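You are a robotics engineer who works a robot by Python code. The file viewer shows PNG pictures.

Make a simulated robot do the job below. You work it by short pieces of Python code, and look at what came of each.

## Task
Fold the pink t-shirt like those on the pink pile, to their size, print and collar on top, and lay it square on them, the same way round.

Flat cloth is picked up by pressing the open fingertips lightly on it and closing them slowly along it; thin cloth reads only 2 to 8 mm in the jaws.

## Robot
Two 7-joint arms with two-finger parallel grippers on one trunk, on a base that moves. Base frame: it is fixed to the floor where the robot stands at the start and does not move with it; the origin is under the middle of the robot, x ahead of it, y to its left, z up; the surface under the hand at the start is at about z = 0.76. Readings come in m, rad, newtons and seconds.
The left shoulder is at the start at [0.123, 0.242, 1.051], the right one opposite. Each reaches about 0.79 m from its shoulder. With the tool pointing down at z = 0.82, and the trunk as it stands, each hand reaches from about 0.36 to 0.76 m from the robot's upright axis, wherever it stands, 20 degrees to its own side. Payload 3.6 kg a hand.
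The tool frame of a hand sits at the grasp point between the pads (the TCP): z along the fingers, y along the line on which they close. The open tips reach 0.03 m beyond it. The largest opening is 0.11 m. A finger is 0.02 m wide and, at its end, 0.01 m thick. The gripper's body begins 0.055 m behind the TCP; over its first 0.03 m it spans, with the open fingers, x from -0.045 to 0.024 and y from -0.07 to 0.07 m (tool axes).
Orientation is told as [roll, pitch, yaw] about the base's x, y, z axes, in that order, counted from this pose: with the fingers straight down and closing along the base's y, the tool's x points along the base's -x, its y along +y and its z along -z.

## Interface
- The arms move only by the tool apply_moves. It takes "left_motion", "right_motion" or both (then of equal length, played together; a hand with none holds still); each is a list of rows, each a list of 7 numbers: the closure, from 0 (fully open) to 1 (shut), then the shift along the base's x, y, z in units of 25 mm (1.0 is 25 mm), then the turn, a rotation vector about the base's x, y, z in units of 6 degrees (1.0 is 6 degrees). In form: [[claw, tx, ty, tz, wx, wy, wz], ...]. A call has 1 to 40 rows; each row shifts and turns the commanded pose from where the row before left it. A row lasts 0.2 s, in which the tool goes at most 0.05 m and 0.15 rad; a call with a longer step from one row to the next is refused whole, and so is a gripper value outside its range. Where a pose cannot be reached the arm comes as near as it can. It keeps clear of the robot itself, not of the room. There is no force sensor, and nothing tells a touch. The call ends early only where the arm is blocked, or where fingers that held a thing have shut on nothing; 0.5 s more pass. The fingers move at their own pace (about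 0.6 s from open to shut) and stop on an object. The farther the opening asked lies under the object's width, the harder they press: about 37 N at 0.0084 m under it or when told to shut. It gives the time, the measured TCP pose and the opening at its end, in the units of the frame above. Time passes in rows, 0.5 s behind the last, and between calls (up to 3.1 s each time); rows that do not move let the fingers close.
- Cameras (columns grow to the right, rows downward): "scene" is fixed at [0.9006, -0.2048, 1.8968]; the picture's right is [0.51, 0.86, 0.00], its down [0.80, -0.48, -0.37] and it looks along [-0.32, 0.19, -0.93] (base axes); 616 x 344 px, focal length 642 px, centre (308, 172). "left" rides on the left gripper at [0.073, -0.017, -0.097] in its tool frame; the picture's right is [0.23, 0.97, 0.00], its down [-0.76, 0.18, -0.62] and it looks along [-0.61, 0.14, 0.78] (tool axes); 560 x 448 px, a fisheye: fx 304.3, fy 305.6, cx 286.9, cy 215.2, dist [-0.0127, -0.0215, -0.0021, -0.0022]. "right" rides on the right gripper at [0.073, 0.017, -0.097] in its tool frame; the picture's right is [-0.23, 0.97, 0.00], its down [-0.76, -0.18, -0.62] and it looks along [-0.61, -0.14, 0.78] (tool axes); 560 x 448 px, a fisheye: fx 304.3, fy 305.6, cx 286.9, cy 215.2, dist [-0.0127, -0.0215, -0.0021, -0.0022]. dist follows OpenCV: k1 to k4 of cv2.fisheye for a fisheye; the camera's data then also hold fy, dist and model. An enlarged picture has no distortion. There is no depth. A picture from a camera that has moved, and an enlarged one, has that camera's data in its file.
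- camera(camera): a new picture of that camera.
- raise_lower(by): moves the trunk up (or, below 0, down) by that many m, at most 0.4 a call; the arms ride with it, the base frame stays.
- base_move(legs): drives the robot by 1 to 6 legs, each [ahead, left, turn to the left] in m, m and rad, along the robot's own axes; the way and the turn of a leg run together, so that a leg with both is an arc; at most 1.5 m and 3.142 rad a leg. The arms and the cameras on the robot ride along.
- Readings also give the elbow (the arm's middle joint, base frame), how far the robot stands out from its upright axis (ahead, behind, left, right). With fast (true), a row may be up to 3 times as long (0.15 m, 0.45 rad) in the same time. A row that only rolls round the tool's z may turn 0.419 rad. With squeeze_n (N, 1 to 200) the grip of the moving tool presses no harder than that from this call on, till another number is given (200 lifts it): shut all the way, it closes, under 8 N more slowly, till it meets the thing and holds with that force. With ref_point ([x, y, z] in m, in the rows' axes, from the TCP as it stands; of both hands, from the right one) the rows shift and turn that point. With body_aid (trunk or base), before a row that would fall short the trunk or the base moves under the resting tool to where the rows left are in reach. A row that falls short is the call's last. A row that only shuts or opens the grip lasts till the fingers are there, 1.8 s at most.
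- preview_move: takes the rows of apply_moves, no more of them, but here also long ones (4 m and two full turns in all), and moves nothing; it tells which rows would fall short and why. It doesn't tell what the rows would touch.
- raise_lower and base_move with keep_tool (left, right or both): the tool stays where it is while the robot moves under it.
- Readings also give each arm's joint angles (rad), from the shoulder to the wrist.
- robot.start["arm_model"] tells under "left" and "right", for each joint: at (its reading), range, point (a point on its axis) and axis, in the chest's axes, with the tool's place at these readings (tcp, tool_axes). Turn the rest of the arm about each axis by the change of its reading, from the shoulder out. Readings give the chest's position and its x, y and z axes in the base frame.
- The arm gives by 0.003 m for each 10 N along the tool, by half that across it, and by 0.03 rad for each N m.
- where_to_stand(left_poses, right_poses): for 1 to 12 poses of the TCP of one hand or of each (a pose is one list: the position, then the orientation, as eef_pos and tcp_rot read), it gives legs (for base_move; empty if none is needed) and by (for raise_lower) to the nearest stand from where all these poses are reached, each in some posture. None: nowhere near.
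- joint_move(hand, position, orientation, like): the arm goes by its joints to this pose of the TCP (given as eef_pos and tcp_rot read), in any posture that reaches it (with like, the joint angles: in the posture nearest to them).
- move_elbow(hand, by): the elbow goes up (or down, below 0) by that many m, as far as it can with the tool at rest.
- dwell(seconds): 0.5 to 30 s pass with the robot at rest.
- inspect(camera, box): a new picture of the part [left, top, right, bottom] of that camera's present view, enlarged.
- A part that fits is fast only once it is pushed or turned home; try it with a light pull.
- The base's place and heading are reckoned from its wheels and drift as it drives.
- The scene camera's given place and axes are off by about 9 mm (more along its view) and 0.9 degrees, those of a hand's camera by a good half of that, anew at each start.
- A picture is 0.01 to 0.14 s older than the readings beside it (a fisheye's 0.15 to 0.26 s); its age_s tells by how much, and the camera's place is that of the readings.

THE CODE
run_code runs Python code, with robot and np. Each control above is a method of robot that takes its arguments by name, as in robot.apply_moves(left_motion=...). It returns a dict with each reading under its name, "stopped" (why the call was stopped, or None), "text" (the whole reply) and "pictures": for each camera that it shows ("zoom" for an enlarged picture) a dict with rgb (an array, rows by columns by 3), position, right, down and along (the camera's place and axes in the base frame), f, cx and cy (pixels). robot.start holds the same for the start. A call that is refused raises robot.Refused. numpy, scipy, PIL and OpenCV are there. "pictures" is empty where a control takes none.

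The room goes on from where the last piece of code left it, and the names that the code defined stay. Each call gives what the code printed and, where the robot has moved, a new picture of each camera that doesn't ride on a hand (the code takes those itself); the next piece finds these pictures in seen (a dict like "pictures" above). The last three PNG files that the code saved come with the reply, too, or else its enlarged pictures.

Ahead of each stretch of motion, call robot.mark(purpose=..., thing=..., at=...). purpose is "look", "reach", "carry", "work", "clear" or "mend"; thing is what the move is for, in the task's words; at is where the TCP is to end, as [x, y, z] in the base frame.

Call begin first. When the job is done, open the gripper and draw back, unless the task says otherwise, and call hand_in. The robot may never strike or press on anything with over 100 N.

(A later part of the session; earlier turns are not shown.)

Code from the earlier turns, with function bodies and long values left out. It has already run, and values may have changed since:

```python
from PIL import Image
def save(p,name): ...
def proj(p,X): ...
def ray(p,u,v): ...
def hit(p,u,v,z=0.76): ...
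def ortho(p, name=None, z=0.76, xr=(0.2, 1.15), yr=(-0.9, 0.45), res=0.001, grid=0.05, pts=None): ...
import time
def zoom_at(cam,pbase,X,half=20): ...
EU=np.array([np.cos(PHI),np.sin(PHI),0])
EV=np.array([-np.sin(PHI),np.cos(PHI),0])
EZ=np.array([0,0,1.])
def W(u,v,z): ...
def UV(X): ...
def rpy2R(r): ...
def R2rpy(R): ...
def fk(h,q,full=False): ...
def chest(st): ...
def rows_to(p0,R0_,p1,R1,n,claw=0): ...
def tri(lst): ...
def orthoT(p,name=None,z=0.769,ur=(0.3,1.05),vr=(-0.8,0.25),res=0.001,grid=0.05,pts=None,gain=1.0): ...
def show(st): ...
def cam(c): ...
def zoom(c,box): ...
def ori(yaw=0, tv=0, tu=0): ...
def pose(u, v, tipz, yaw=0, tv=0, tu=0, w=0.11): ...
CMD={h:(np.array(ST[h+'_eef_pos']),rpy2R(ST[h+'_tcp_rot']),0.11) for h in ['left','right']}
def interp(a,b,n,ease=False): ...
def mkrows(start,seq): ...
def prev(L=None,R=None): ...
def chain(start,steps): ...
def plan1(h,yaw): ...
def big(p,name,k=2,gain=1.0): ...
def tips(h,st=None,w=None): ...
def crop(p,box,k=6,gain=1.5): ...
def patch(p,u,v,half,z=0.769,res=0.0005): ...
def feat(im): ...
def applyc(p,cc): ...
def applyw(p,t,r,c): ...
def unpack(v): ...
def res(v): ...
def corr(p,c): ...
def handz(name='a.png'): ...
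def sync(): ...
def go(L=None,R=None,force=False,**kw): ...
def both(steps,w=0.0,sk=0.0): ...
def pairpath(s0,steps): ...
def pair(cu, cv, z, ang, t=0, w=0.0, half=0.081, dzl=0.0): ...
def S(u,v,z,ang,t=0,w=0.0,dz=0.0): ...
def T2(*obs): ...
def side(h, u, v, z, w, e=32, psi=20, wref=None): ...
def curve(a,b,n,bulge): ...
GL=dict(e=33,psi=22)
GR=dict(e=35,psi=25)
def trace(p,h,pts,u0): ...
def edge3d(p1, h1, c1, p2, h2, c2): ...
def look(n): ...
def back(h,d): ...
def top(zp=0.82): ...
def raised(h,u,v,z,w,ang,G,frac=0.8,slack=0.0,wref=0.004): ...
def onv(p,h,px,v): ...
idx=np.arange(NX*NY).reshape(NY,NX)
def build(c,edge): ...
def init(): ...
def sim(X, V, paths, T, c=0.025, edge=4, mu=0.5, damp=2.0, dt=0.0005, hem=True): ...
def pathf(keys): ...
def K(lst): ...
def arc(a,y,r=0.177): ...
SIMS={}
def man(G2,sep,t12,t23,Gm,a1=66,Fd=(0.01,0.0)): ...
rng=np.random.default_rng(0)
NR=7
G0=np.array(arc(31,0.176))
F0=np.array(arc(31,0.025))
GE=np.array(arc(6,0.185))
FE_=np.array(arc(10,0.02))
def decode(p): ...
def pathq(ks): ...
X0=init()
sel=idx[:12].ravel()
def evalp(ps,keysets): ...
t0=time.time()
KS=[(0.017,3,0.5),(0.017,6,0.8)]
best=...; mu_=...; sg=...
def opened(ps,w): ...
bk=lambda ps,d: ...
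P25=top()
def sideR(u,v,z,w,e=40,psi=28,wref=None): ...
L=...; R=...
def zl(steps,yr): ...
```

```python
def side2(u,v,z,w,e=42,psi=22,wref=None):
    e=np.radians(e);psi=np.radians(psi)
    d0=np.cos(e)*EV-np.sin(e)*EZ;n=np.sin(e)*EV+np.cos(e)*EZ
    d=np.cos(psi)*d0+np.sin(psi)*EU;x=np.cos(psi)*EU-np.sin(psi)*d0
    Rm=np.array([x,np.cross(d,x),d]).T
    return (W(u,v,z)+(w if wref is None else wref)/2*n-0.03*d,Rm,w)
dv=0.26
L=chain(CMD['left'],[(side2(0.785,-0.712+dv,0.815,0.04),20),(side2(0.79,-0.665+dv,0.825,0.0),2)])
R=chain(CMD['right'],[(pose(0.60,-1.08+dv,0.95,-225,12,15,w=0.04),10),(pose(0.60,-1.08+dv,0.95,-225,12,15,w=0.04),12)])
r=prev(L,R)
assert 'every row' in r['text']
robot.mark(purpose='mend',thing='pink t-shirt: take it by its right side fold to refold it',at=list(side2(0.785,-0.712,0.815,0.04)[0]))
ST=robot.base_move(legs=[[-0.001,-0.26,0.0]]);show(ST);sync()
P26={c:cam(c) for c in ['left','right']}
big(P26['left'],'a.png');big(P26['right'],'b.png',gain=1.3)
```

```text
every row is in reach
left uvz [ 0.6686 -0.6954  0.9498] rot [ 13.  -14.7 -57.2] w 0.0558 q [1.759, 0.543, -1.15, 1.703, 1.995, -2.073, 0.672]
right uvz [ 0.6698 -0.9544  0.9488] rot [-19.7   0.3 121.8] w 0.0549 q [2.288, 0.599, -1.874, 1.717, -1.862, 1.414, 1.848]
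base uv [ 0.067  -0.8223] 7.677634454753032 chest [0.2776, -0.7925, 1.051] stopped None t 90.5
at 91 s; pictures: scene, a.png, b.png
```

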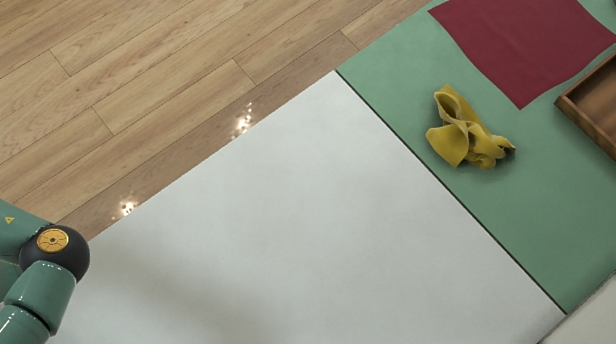

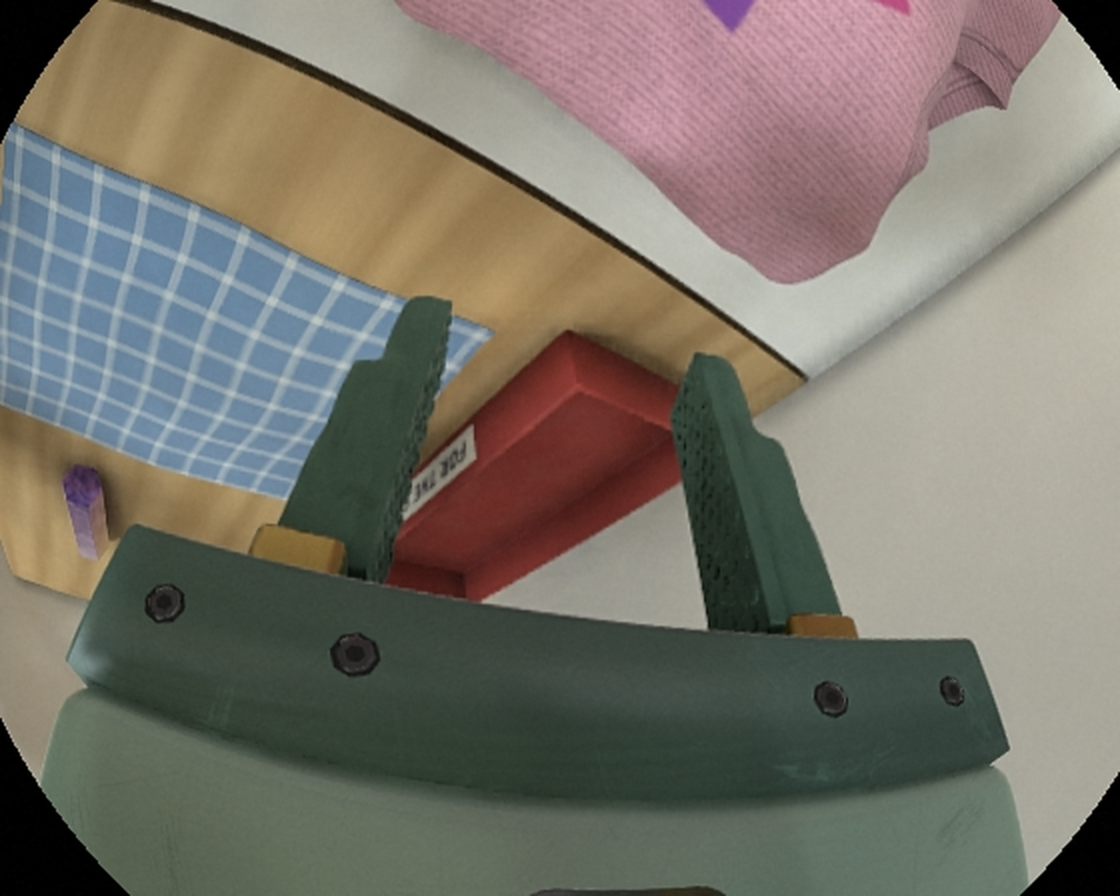

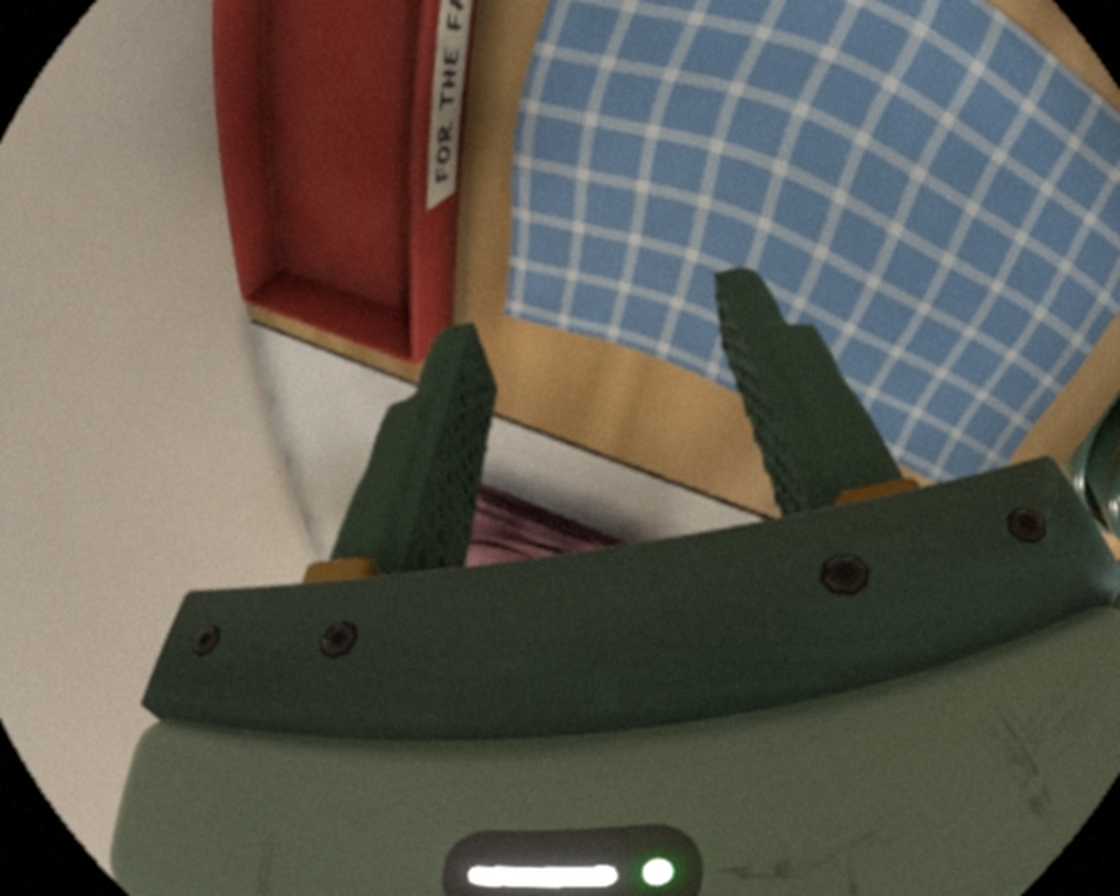

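```python
L=curve(CMD['left'],side2(0.783,-0.718,0.812,0.04),21,W(-0.015,-0.012,0.02))
R=interp(CMD['right'],pose(0.60,-1.08,0.95,-225,12,15,w=0.04),8,True);R+=[R[-1]]*13
print(np.linalg.norm(np.array(mkrows(CMD['left'],L))[:,4:],axis=1).max()*np.radians(6))
p,Rm,w=L[-1]
print(np.array([UV(p+Rm@np.array([x,y,z])) for x in(-0.045,0.024) for y in(-0.07,0.07) for z in(-0.055,-0.12)]+[UV(p+Rm@np.array([0.09,-0.017+y,-0.097])) for y in(-0.02,0.02)]))
go(L,R)
P27={'left':cam('left')};big(P27['left'],'a.png',gain=1.2)
z=zoom('left',[190,50,380,260]);Z27=z
Image.fromarray(np.clip(z['rgb']*1.5,0,255).astype(np.uint8)).resize((900,900),Image.LANCZOS).save('b.png')
```

```text
0.14628064461013895
[[ 0.7094 -0.7038  0.9203]
 [ 0.6851 -0.7486  0.9607]
 [ 0.7094 -0.7975  0.8163]
 [ 0.6851 -0.8423  0.8566]
 [ 0.7734 -0.723   0.9376]
 [ 0.7491 -0.7678  0.978 ]
 [ 0.7734 -0.8167  0.8336]
 [ 0.7491 -0.8615  0.8739]
 [ 0.8189 -0.7924  0.9557]
 [ 0.8189 -0.8192  0.926 ]]
left tip [ 0.7834 -0.7047  0.8278] err [ 0.0005 -0.0001  0.001 ] rerr [-0.1  0.   0.1] w 0.0406 q [1.744, -0.187, -1.663, 0.637, 1.454, -2.157, -1.747]
right tip [ 0.6002 -1.0801  0.95  ] err [ 0.0001 -0.      0.0001] rerr [-0.1 -0.1  0.1] w 0.041 q [2.442, 1.087, -1.909, 1.941, -1.709, 1.559, 1.175]
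chest [ 0.1701 -0.8227  1.0514] t 95.2
at 95 s; pictures: scene, a.png, b.png
```

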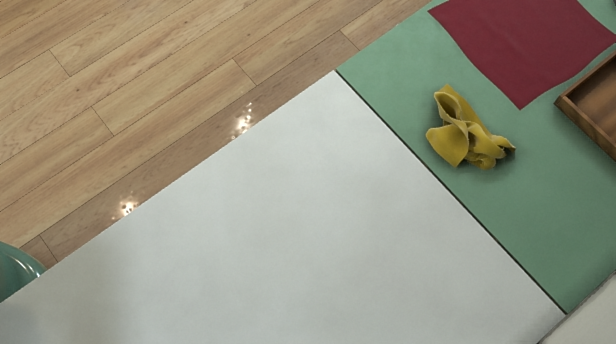

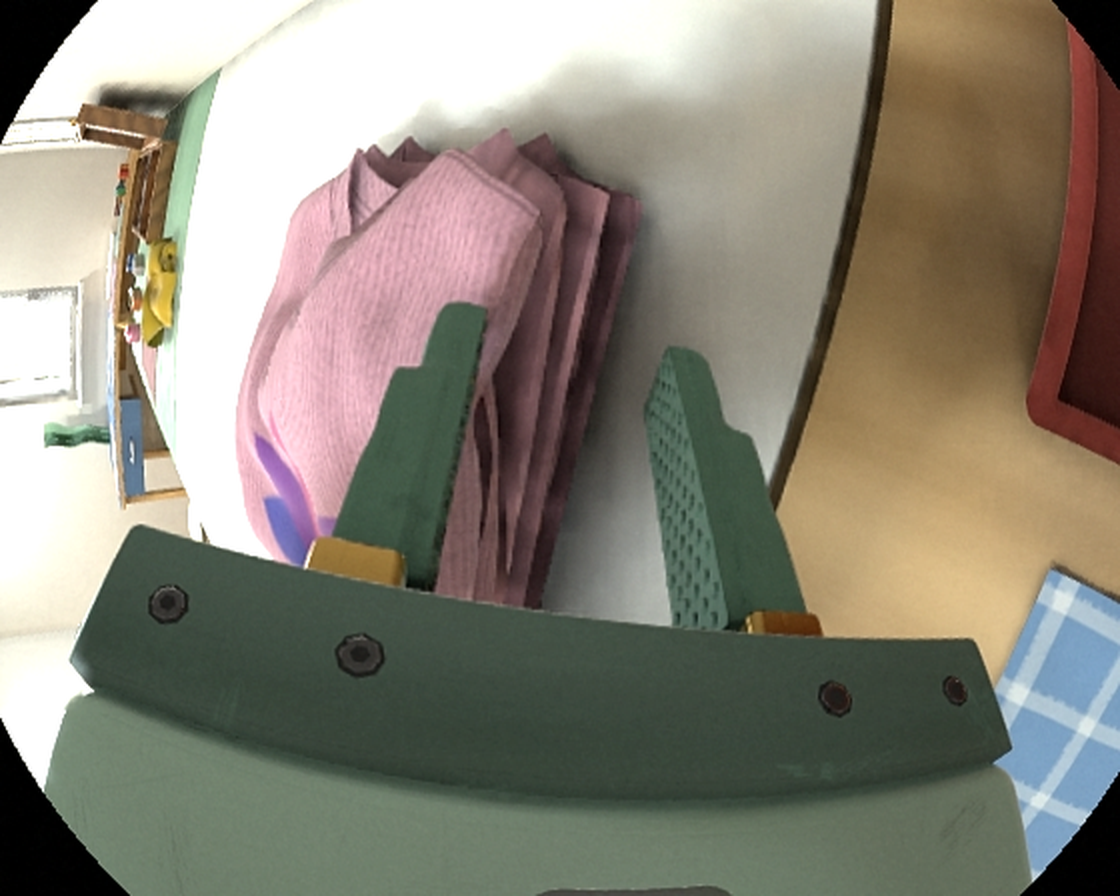

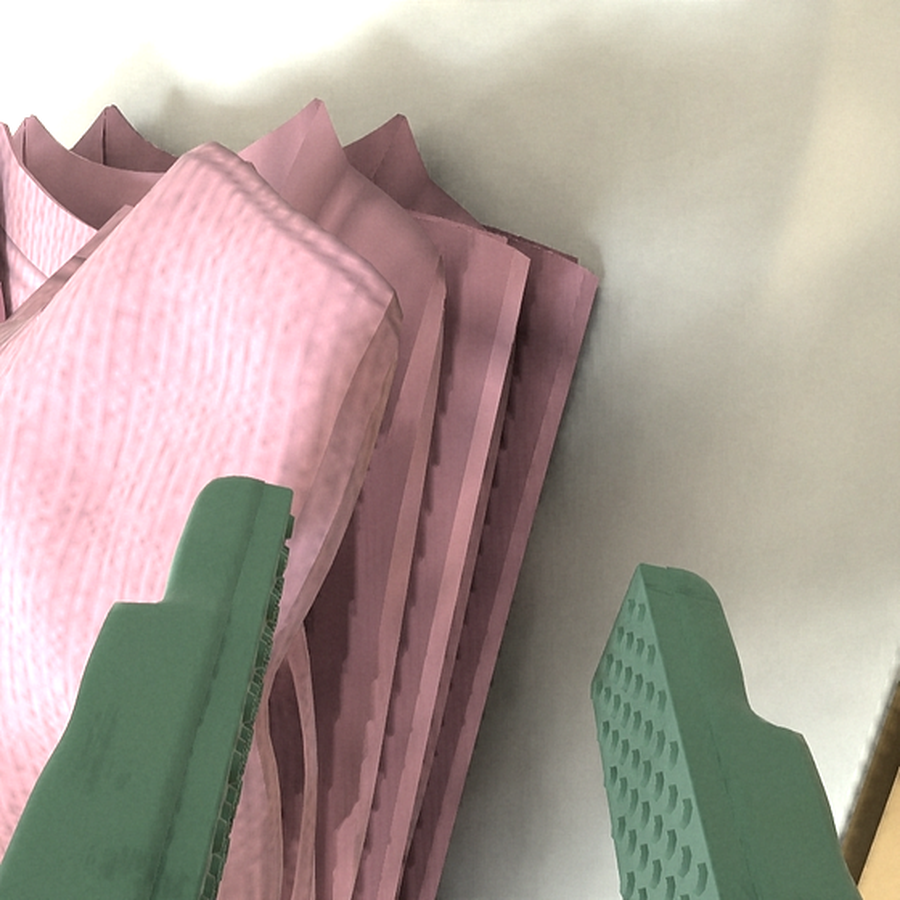

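```python
print('corner',T2((P27['left'],'left',540,215),(P26['left'],'left',790,283)),T2((P27['left'],'left',540,215),(P25['right'],'right',372,162)))
print('peak',T2((P27['left'],'left',455,151),(P26['left'],'left',868,248)))
print('crease\n',edge3d(P25['right'],'right',[(385,163),(470,195)],P27['left'],'left',[(540,235),(500,360)]))
print('pile corner',T2((P27['left'],'left',608,194),(P25['right'],'right',395,160)))
print(UV(corr(P27['left'],'left')['position']))
for px in [(608,194),(641,201),(565,200),(540,215),(520,300),(497,365)]:
    print(px,[onv(P27['left'],'left',px,v) for v in(-0.68,-0.67,-0.66)])
```

```text
corner (array([ 0.8173, -0.6771,  0.8226]), array([0.0016, 0.0016])) (array([ 0.8163, -0.6791,  0.8227]), array([0.0001, 0.0001]))
peak (array([ 0.833 , -0.6352,  0.8234]), array([0.0005, 0.0005]))
crease
 [[ 0.74   -0.6721  0.8246]
 [ 0.76   -0.6744  0.8239]
 [ 0.78   -0.6766  0.8233]
 [ 0.8    -0.6789  0.8226]]
pile corner (array([ 0.8308, -0.6638,  0.7817]), array([0.0007, 0.0007]))
[ 0.807  -0.7976  0.9338]
(608, 194) [array([ 0.8276, -0.68  ,  0.7993]), array([ 0.8293, -0.67  ,  0.7879]), array([ 0.8311, -0.66  ,  0.7765])]
(641, 201) [array([ 0.8292, -0.68  ,  0.7835]), array([ 0.8311, -0.67  ,  0.7708]), array([ 0.833, -0.66 ,  0.758])]
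(565, 200) [array([ 0.822 , -0.68  ,  0.8159]), array([ 0.8232, -0.67  ,  0.8059]), array([ 0.8245, -0.66  ,  0.7959])]
(540, 215) [array([ 0.8162, -0.68  ,  0.8237]), array([ 0.817 , -0.67  ,  0.8143]), array([ 0.8177, -0.66  ,  0.805 ])]
(520, 300) [array([ 0.7931, -0.68  ,  0.8242]), array([ 0.792 , -0.67  ,  0.8149]), array([ 0.7908, -0.66  ,  0.8056])]
(497, 365) [array([ 0.7753, -0.68  ,  0.8276]), array([ 0.7726, -0.67  ,  0.8186]), array([ 0.7699, -0.66  ,  0.8096])]
at 95 s; pictures: none, as the robot has not moved
```

```python
a=zoom('left',[235,90,295,160]);b=zoom('left',[220,150,290,240])
Image.fromarray(np.hstack([np.clip(a['rgb']*1.5,0,255).astype(np.uint8),np.clip(b['rgb']*1.7,0,255).astype(np.uint8)])).save('a.png')
```

```text
at 95 s; pictures: a.png
```

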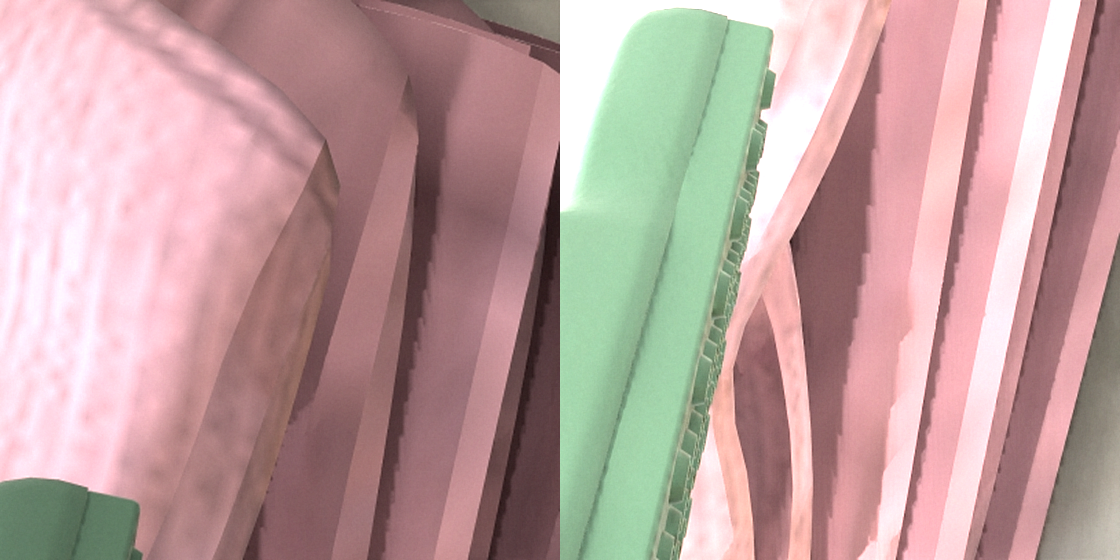

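```python
L=chain(CMD['left'],[(side2(0.791,-0.688,0.807,0.04),2),(side2(0.795,-0.664,0.809,0.038),2),(side2(0.795,-0.661,0.815,0.0,wref=0.004),4),(side2(0.795,-0.661,0.815,0.0,wref=0.004),1)])
go(L)
z=zoom('left',[190,50,380,260])
Image.fromarray(np.clip(z['rgb']*1.5,0,255).astype(np.uint8)).resize((800,800),Image.LANCZOS).save('b.png')
```

```text
left tip [ 0.7955 -0.6602  0.816 ] err [ 0.0005 -0.0006 -0.0006] rerr [ 0.1 -0.1  0.2] w 0.0039 q [1.728, -0.065, -1.665, 0.73, 1.401, -2.108, -1.777]
right tip [ 0.6002 -1.0801  0.9499] err [ 0.0002 -0.     -0.    ] rerr [-0.1 -0.1  0.1] w 0.041 q [2.442, 1.087, -1.909, 1.941, -1.709, 1.559, 1.175]
chest [ 0.1701 -0.8227  1.0514] t 97.1
at 97 s; pictures: scene, b.png
```

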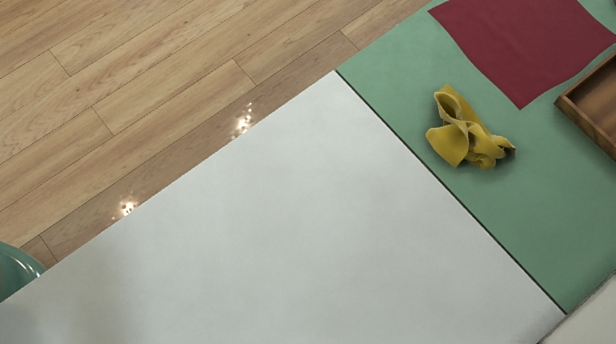

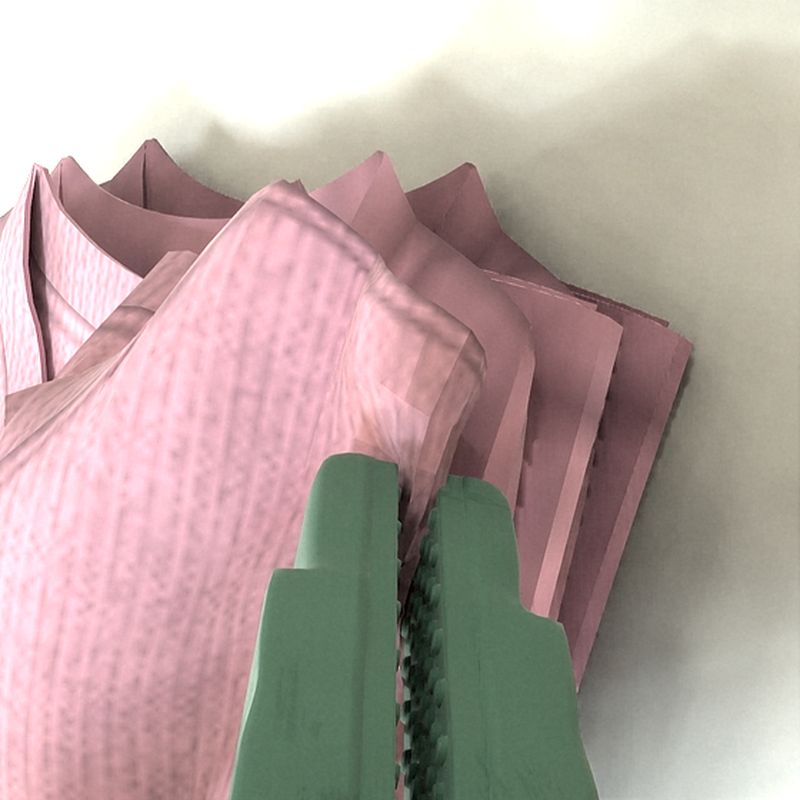

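```python
robot.mark(purpose='mend',thing='pink t-shirt: open the half fold and reach for the hem corner',at=list(W(0.76,-0.75,0.90)))
L=chain(CMD['left'],[(side2(0.775,-0.655,0.875,0.0,e=50,wref=0.004),3),(pose(0.70,-0.61,0.945,-160,15,15,w=0),5),(pose(0.625,-0.555,0.945,-125,10,0,w=0),6),(pose(0.625,-0.555,0.945,-125,10,0,w=0),2)])
R=[CMD['right']]*4+interp(CMD['right'],side2(0.765,-0.755,0.855,0.045,e=48,psi=15),12,True)
go(L,R)
P28={c:cam(c) for c in ['left','right']}
big(P28['left'],'a.png');big(P28['right'],'b.png',gain=1.5)
```

```text
left tip [ 0.6255 -0.5559  0.9455] err [ 0.0004 -0.0009  0.0005] rerr [ 0.1 -0.2  0.1] w 0.0037 q [2.093, 0.915, -1.487, 1.813, 2.327, -2.073, -0.578]
right tip [ 0.7647 -0.7383  0.8692] err [-0.0003 -0.0001 -0.0009] rerr [ 0.2  0.1 -0. ] w 0.0439 q [1.854, 0.166, -1.604, 1.047, -1.517, 0.935, 0.613]
chest [ 0.1704 -0.8225  1.0506] t 100.8
at 101 s; pictures: scene, a.png, b.png
```

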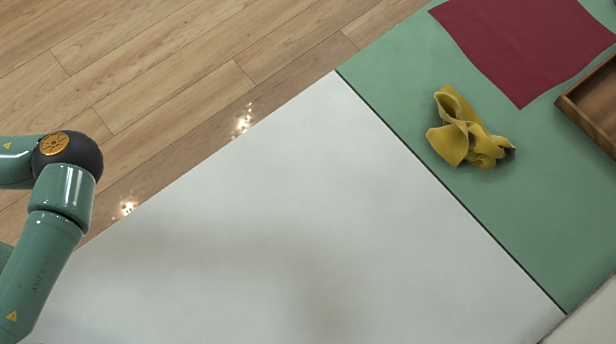

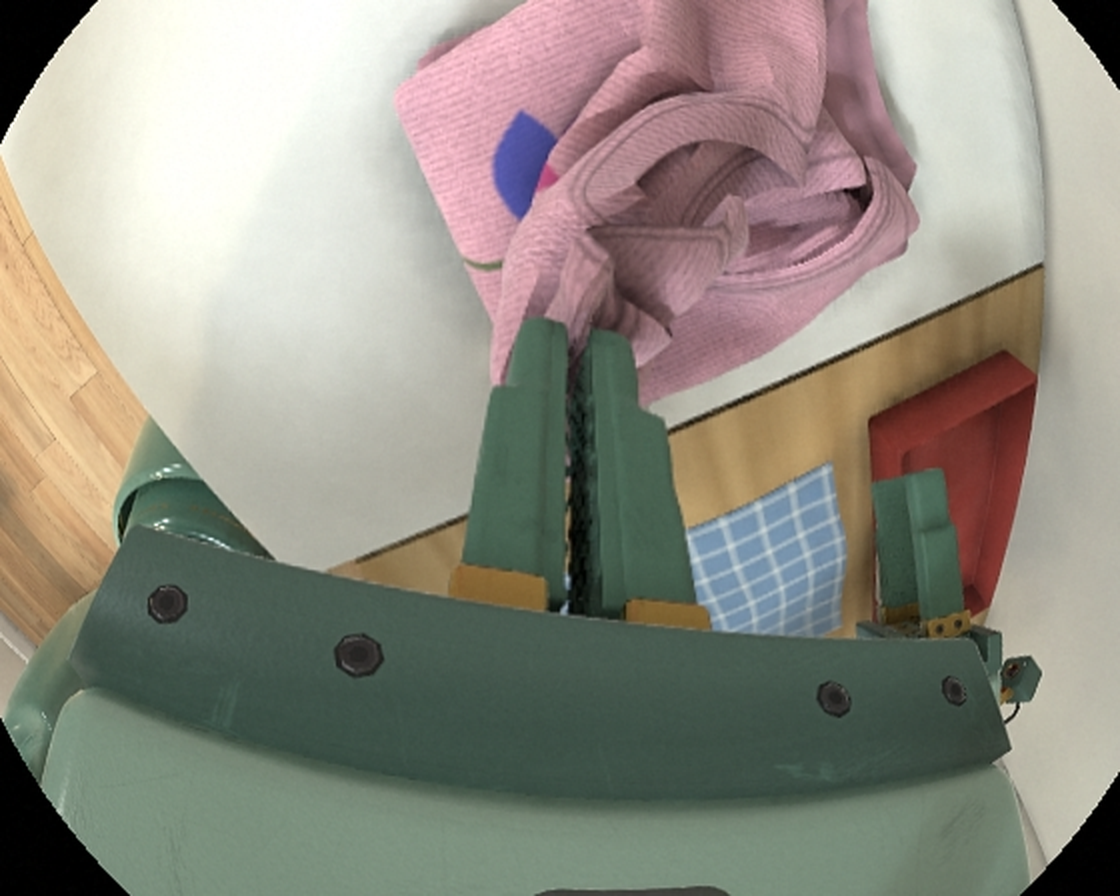

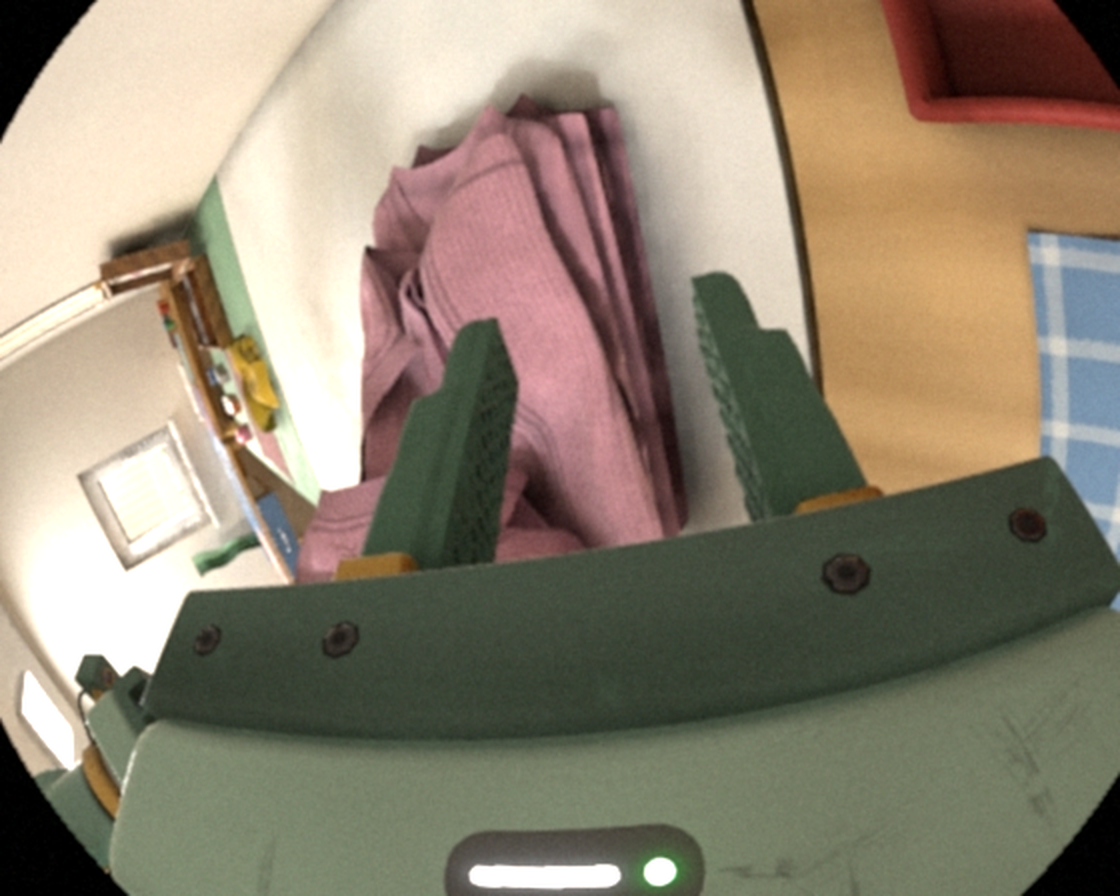

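```python
ZA=zoom('left',[370,60,480,170]);ZB=zoom('right',[190,40,320,190])
Image.fromarray(np.hstack([np.clip(ZA['rgb']*1.1,0,255).astype(np.uint8),np.clip(ZB['rgb']*1.8,0,255).astype(np.uint8)])).save('a.png')
print('corner',T2((P28['left'],'left',917,220),(P28['right'],'right',506,137)))
print('stitch',T2((P28['left'],'left',903,250),(P28['right'],'right',523,163)))
print('pile collar pt',T2((P28['left'],'left',916,167),(P28['right'],'right',492,108)))
print('crease\n',edge3d(P28['left'],'left',[(900,256),(835,300)],P28['right'],'right',[(525,165),(555,250)]))
print(UV(corr(P28['right'],'right')['position']))
for px in [(506,137),(523,163),(540,215),(555,250),(585,114)]:
    print(px,[onv(P28['right'],'right',px,v) for v in(-0.665,-0.655,-0.645)])
```

```text
corner (array([ 0.8284, -0.6355,  0.804 ]), array([0.0004, 0.0004]))
stitch (array([ 0.814 , -0.648 ,  0.8079]), array([0.0007, 0.0007]))
pile collar pt (array([ 0.8463, -0.6115,  0.7882]), array([0.0006, 0.0006]))
crease
 [[ 0.74   -0.6639  0.8111]
 [ 0.76   -0.6599  0.8105]
 [ 0.78   -0.656   0.8099]
 [ 0.8    -0.6521  0.8093]]
[ 0.7988 -0.8395  0.9657]
(506, 137) [array([ 0.8239, -0.665 ,  0.8271]), array([ 0.8253, -0.655 ,  0.8191]), array([ 0.8267, -0.645 ,  0.8112])]
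(523, 163) [array([ 0.8131, -0.665 ,  0.8223]), array([ 0.814 , -0.655 ,  0.8141]), array([ 0.8148, -0.645 ,  0.8059])]
(540, 215) [array([ 0.7927, -0.665 ,  0.8203]), array([ 0.7924, -0.655 ,  0.812 ]), array([ 0.792 , -0.645 ,  0.8036])]
(555, 250) [array([ 0.7785, -0.665 ,  0.8172]), array([ 0.7773, -0.655 ,  0.8087]), array([ 0.7762, -0.645 ,  0.8002])]
(585, 114) [array([ 0.8291, -0.665 ,  0.7852]), array([ 0.8308, -0.655 ,  0.7749]), array([ 0.8325, -0.645 ,  0.7645])]
at 101 s; pictures: a.png
```

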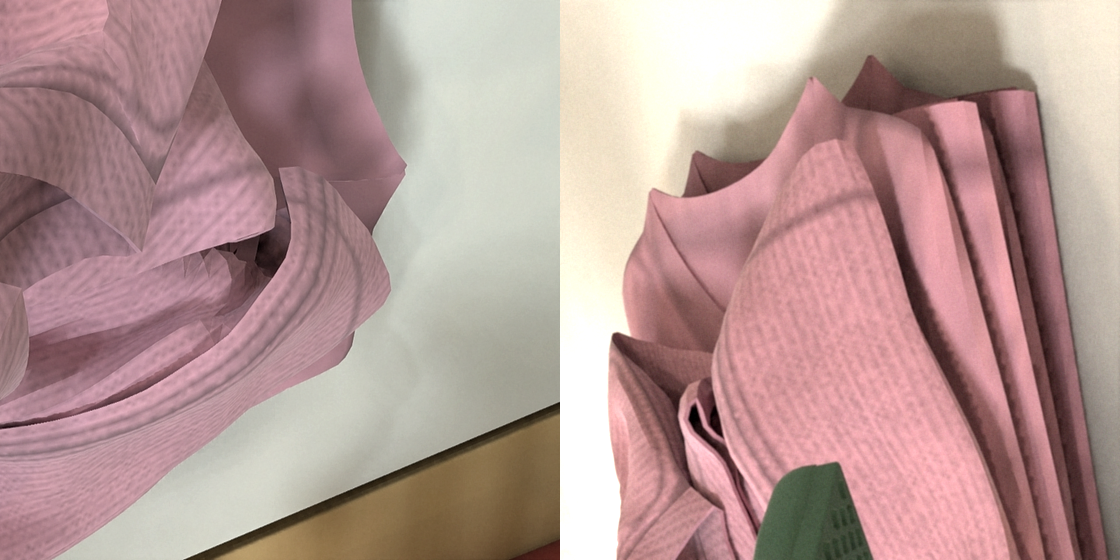

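```python
robot.mark(purpose='mend',thing='pink t-shirt: grip the hem at the right side fold',at=list(side2(0.80,-0.63,0.81,0.0)[0]))
G2=dict(e=38,psi=15)
R=chain(CMD['right'],[(side2(0.792,-0.69,0.808,0.04,**G2),4),(side2(0.797,-0.66,0.802,0.038,**G2),2),(side2(0.799,-0.642,0.802,0.036,**G2),2),(side2(0.80,-0.632,0.806,0.034,**G2),1)])
go(R=R)
def rz(name='b.png'):
    z=zoom('right',[200,60,390,260])
    Image.fromarray(np.clip(z['rgb']*1.9,0,255).astype(np.uint8)).resize((800,800),Image.LANCZOS).save(name);return z
_=rz()
ZA=zoom('left',[370,60,500,200]);save(ZA,'a.png')
```

```text
Traceback (most recent call last):
  File "code73", line 5, in <module>
    go(R=R)
    ~~^^^^^
  File "code21", line 13, in go
    if 'every row is in reach' not in r['text']: raise RuntimeError(r['text'])
                                                 ^^^^^^^^^^^^^^^^^^^^^^^^^^^^^
RuntimeError: right hand would fall short: row 6, 7, 8, 9 (row 6: the arm is stretched; short by 0.015 m and 0.0 rad; the last pose is in reach with the trunk moved by -0.15 m; with body_aid the robot looks for a place from which the rows are in reach)
at 101 s; pictures: scene
```

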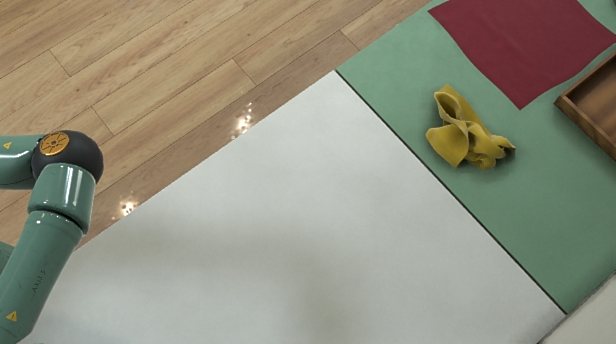

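```python
def rz(name='b.png'):
    z=zoom('right',[200,60,390,260])
    Image.fromarray(np.clip(z['rgb']*1.9,0,255).astype(np.uint8)).resize((800,800),Image.LANCZOS).save(name);return z
for psi in [22,26,30,34]:
    G2=dict(e=36,psi=psi)
    R=chain(CMD['right'],[(side2(0.792,-0.69,0.809,0.04,**G2),4),(side2(0.797,-0.66,0.803,0.038,**G2),2),(side2(0.799,-0.642,0.803,0.036,**G2),2),(side2(0.80,-0.632,0.807,0.034,**G2),1),(side2(0.80,-0.625,0.812,0.0,**G2),1)])
    r=prev(R=R)
    if 'every row' in r['text']: break
print(G2)
```

```text
right hand would fall short: row 10 (row 10: joint 2 at its end (1 is at the shoulder); short by 0.009 m and 0.0 rad; the last pose is in reach with the trunk moved by -0.1 m; with body_aid the robot looks for a place from which the rows are in reach)
every row is in reach
{'e': 36, 'psi': 26}
at 101 s; pictures: scene
```

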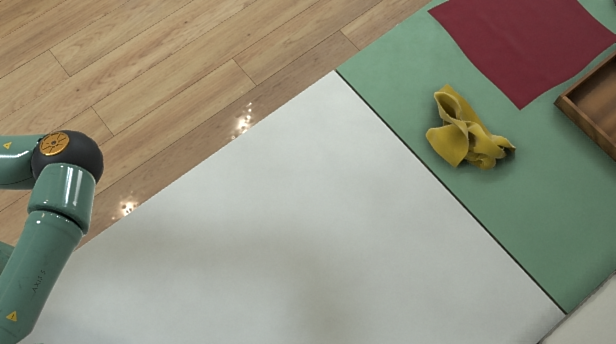

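```python
G2=dict(e=36,psi=27)
R=chain(CMD['right'],[(side2(0.792,-0.69,0.809,0.04,**G2),4),(side2(0.797,-0.66,0.803,0.038,**G2),2),(side2(0.799,-0.642,0.803,0.036,**G2),2),(side2(0.80,-0.632,0.807,0.034,**G2),1)])
go(R=R)
_=rz()
ZA=zoom('left',[370,60,500,200]);save(ZA,'a.png')
```

```text
left tip [ 0.6255 -0.5553  0.9446] err [ 0.0005 -0.0004 -0.0004] rerr [ 0.2 -0.1  0.1] w 0.0037 q [2.091, 0.916, -1.485, 1.815, 2.327, -2.073, -0.579]
right tip [ 0.7997 -0.6216  0.8204] err [-0.0002  0.0004 -0.0004] rerr [0.  0.1 0.1] w 0.0337 q [1.634, -0.232, -1.482, 0.55, -1.534, 0.552, 0.62]
chest [ 0.1704 -0.8224  1.0506] t 103.3
at 104 s; pictures: scene, b.png, a.png
```

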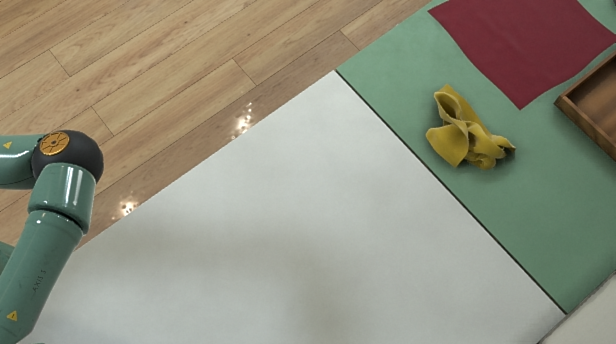

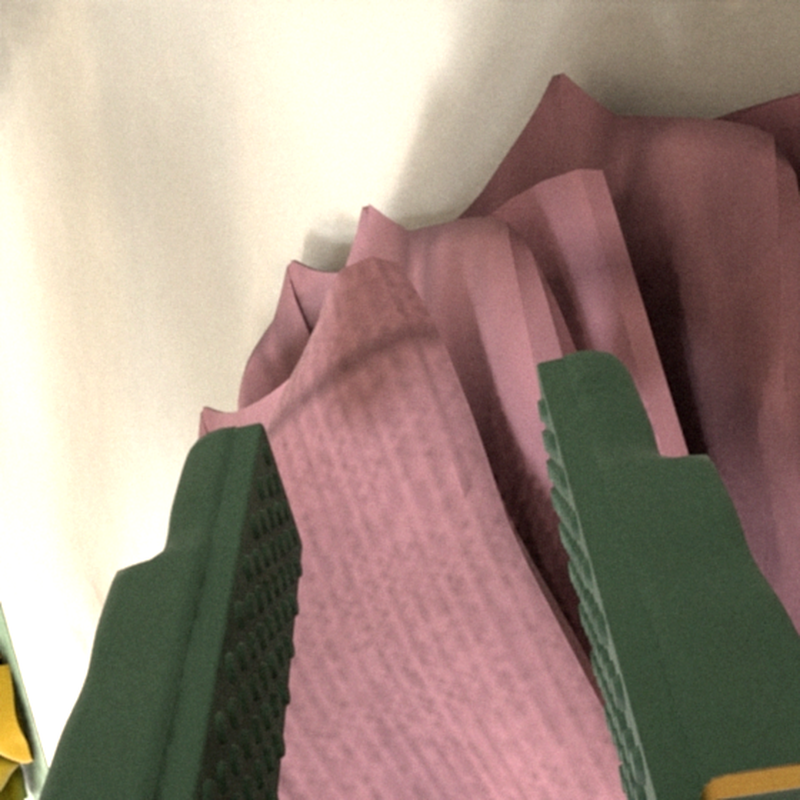

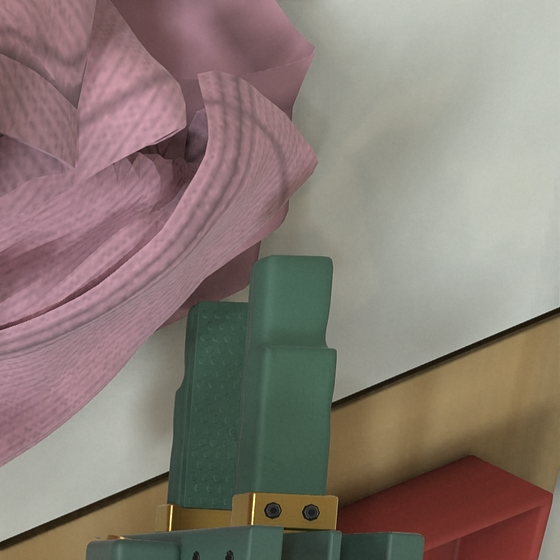

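```python
P29={c:cam(c) for c in ['left','right']};ST29=ST
big(P29['left'],'a.png');big(P29['right'],'b.png',gain=1.5)
a=orthoT(corr(P28['left'],'left'),z=0.79,ur=(0.53,0.93),vr=(-0.75,-0.4),res=0.0005,grid=0.02)
b=orthoT(corr(P29['left'],'left'),z=0.79,ur=(0.53,0.93),vr=(-0.75,-0.4),res=0.0005,grid=0.02)
Image.fromarray(np.hstack([a,b])).save('c.png')
```

```text
at 104 s; pictures: a.png, b.png, c.png
```

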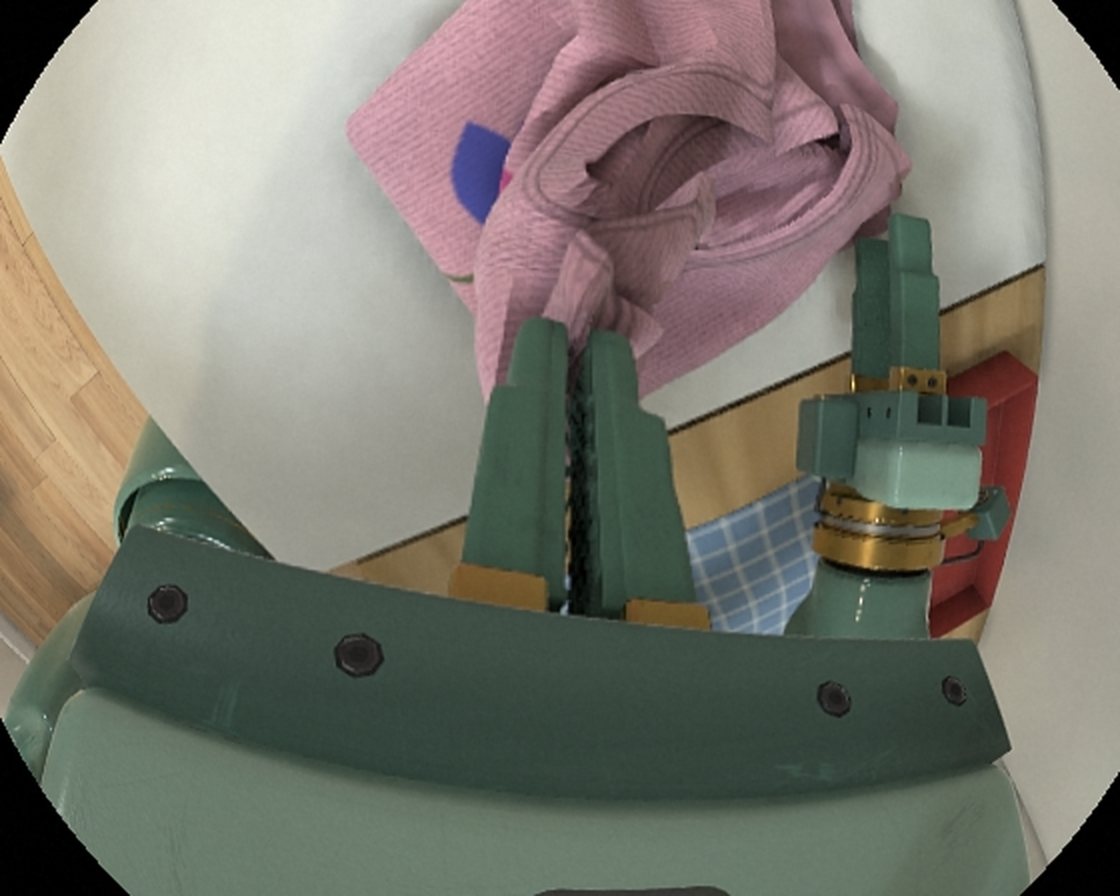

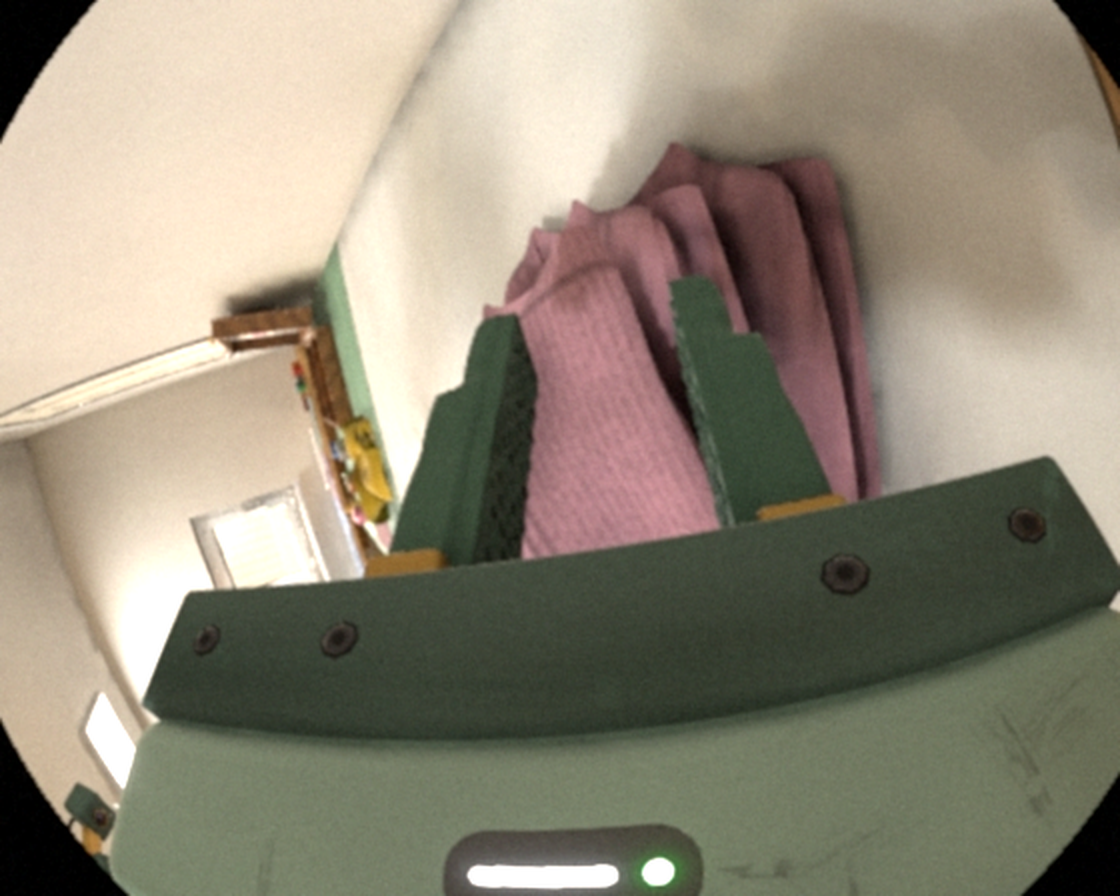

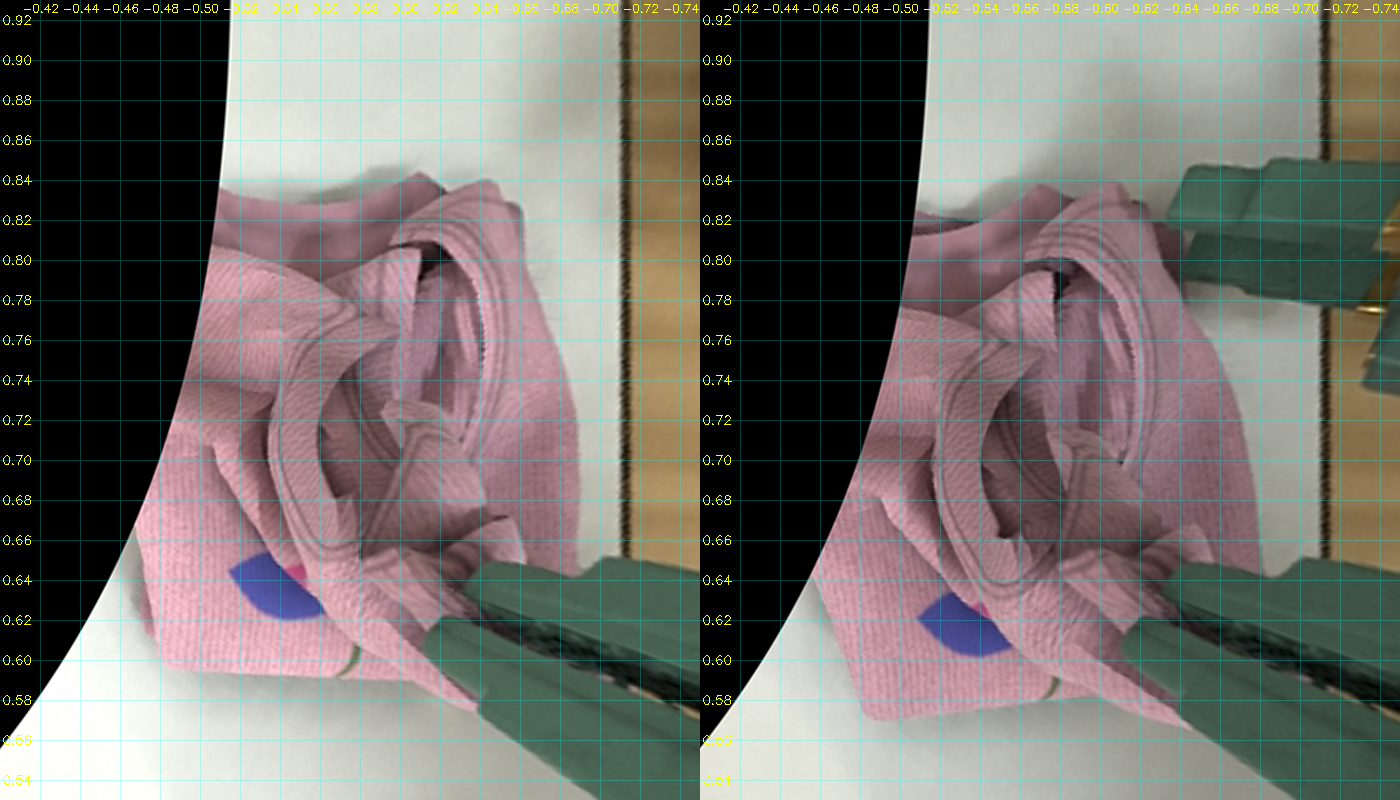

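```python
for nm,pa,pb,z in [('top collar pt',(492,108),(576,203),0.788),('low collar pt',(523,97),(674,145),0.77),('top corner',(585,114),(697,186),0.782),('low corner',(616,108),(828,158),0.764),('top L collar pt',(393,168),(534,230),0.788)]:
    print(nm,UV(hit(corr(P28['right'],'right'),pa[0]/2,pa[1]/2,z)),UV(hit(corr(P29['right'],'right'),pb[0]/2,pb[1]/2,z)))
print('hem corner',T2((P29['left'],'left',910,162),(P29['right'],'right',598,263)))
print('crease\n',edge3d(P29['left'],'left',[(885,205),(835,255)],P29['right'],'right',[(622,285),(665,380)]))
print([UV(t) for t in tips('right')])
```

```text
top collar pt [ 0.8469 -0.6108  0.788 ] [ 0.8427 -0.5676  0.788 ]
low collar pt [ 0.8502 -0.613   0.77  ] [ 0.8517 -0.6025  0.77  ]
top corner [ 0.8296 -0.6619  0.782 ] [ 0.8334 -0.6213  0.782 ]
low corner [ 0.8309 -0.6632  0.764 ] [ 0.8332 -0.6536  0.764 ]
top L collar pt [ 0.8414 -0.5018  0.788 ] [ 0.8412 -0.533   0.788 ]
hem corner (array([ 0.8216, -0.5987,  0.807 ]), array([0.0044, 0.0044]))
crease
 [[ 0.74   -0.6458  0.8098]
 [ 0.76   -0.6368  0.8093]
 [ 0.78   -0.6278  0.8089]
 [ 0.8    -0.6189  0.8084]]
[array([ 0.7908, -0.608 ,  0.8314]), array([ 0.8086, -0.6153,  0.8367]), array([ 0.7908, -0.6278,  0.8041]), array([ 0.8086, -0.6351,  0.8094])]
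at 104 s; pictures: none, as the robot has not moved
```

```python
R=chain(CMD['right'],[(side2(0.785,-0.66,0.845,0.036,e=45,psi=27),3)])
go(R=R)
ST=robot.base_move(legs=[[0.0,0.27,0.0]],keep_tool='both');show(ST);print(ST['text'][-300:]);sync()
R=interp(CMD['right'],pose(0.797,-0.612,0.86,-172,18,0,w=0.036),8,True)
go(R=R)
P30={c:cam(c) for c in ['left','right']}
big(P30['right'],'a.png',gain=1.4)
a=orthoT(corr(P30['left'],'left'),z=0.808,ur=(0.63,0.93),vr=(-0.75,-0.45),res=0.0005,grid=0.02,pts=[UV(t) for t in tips('right')])
b=orthoT(corr(P30['right'],'right'),z=0.808,ur=(0.63,0.93),vr=(-0.75,-0.45),res=0.0005,grid=0.02,gain=1.5,pts=[UV(t) for t in tips('right')])
Image.fromarray(np.hstack([a,b])).save('c.png')
```

```text
left tip [ 0.6258 -0.5551  0.9444] err [ 0.0007 -0.0002 -0.0006] rerr [ 0.2 -0.1  0.1] w 0.0037 q [2.091, 0.916, -1.485, 1.815, 2.327, -2.072, -0.579]
right tip [ 0.7849 -0.6472  0.8572] err [-0.0002  0.0001 -0.0006] rerr [ 0.2 -0.1 -0.3] w 0.0367 q [1.829, -0.093, -1.693, 0.874, -1.737, 0.651, 1.031]
chest [ 0.1707 -0.8222  1.0505] t 104.7
left uvz [ 0.6221 -0.565   0.9749] rot [   8.3    5.5 -117. ] w 0.0037 q [2.147, 0.173, -1.557, 1.477, 2.311, -1.962, -0.236]
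right uvz [ 0.7732 -0.676   0.8759] rot [-48.4  18.4 167.9] w 0.0367 q [1.801, 0.649, -1.616, 1.382, -1.508, 0.716, 0.595]
base uv [ 0.0636 -0.5629] 8.021409131831525 chest [0.2433, -0.5343, 1.0508] stopped None t 110.8
]
right_elbow: [0.5802, -0.8989, 1.025]
trunk travel left (down, up): [-0.164, 0.599]
robot x, y, heading: [0.1375, -0.5495, 0.14]
stands out: [0.75, 0.32, 0.33, 0.47]
chest position: [0.2433, -0.5343, 1.0508]
chest axes: [[0.9466, 0.129, -0.2955], [-0.135, 0.9908, 0.0003], [0.2928, 0.0396, 0.9554]]
left tip [ 0.6274 -0.5649  0.9453] err [ 0.      0.0003 -0.0001] rerr [0. 0. 0.] w 0.0037 q [2.147, 0.173, -1.557, 1.477, 2.311, -1.962, -0.236]
right tip [ 0.7966 -0.6121  0.8606] err [-0.0005  0.      0.0006] rerr [-0.2 -0.2  0.1] w 0.0367 q [2.1, 0.024, -2.021, 0.848, -1.726, 1.391, 0.26]
chest [ 0.1706 -0.5616  1.0508] t 113.0
at 113 s; pictures: scene, a.png, c.png
```

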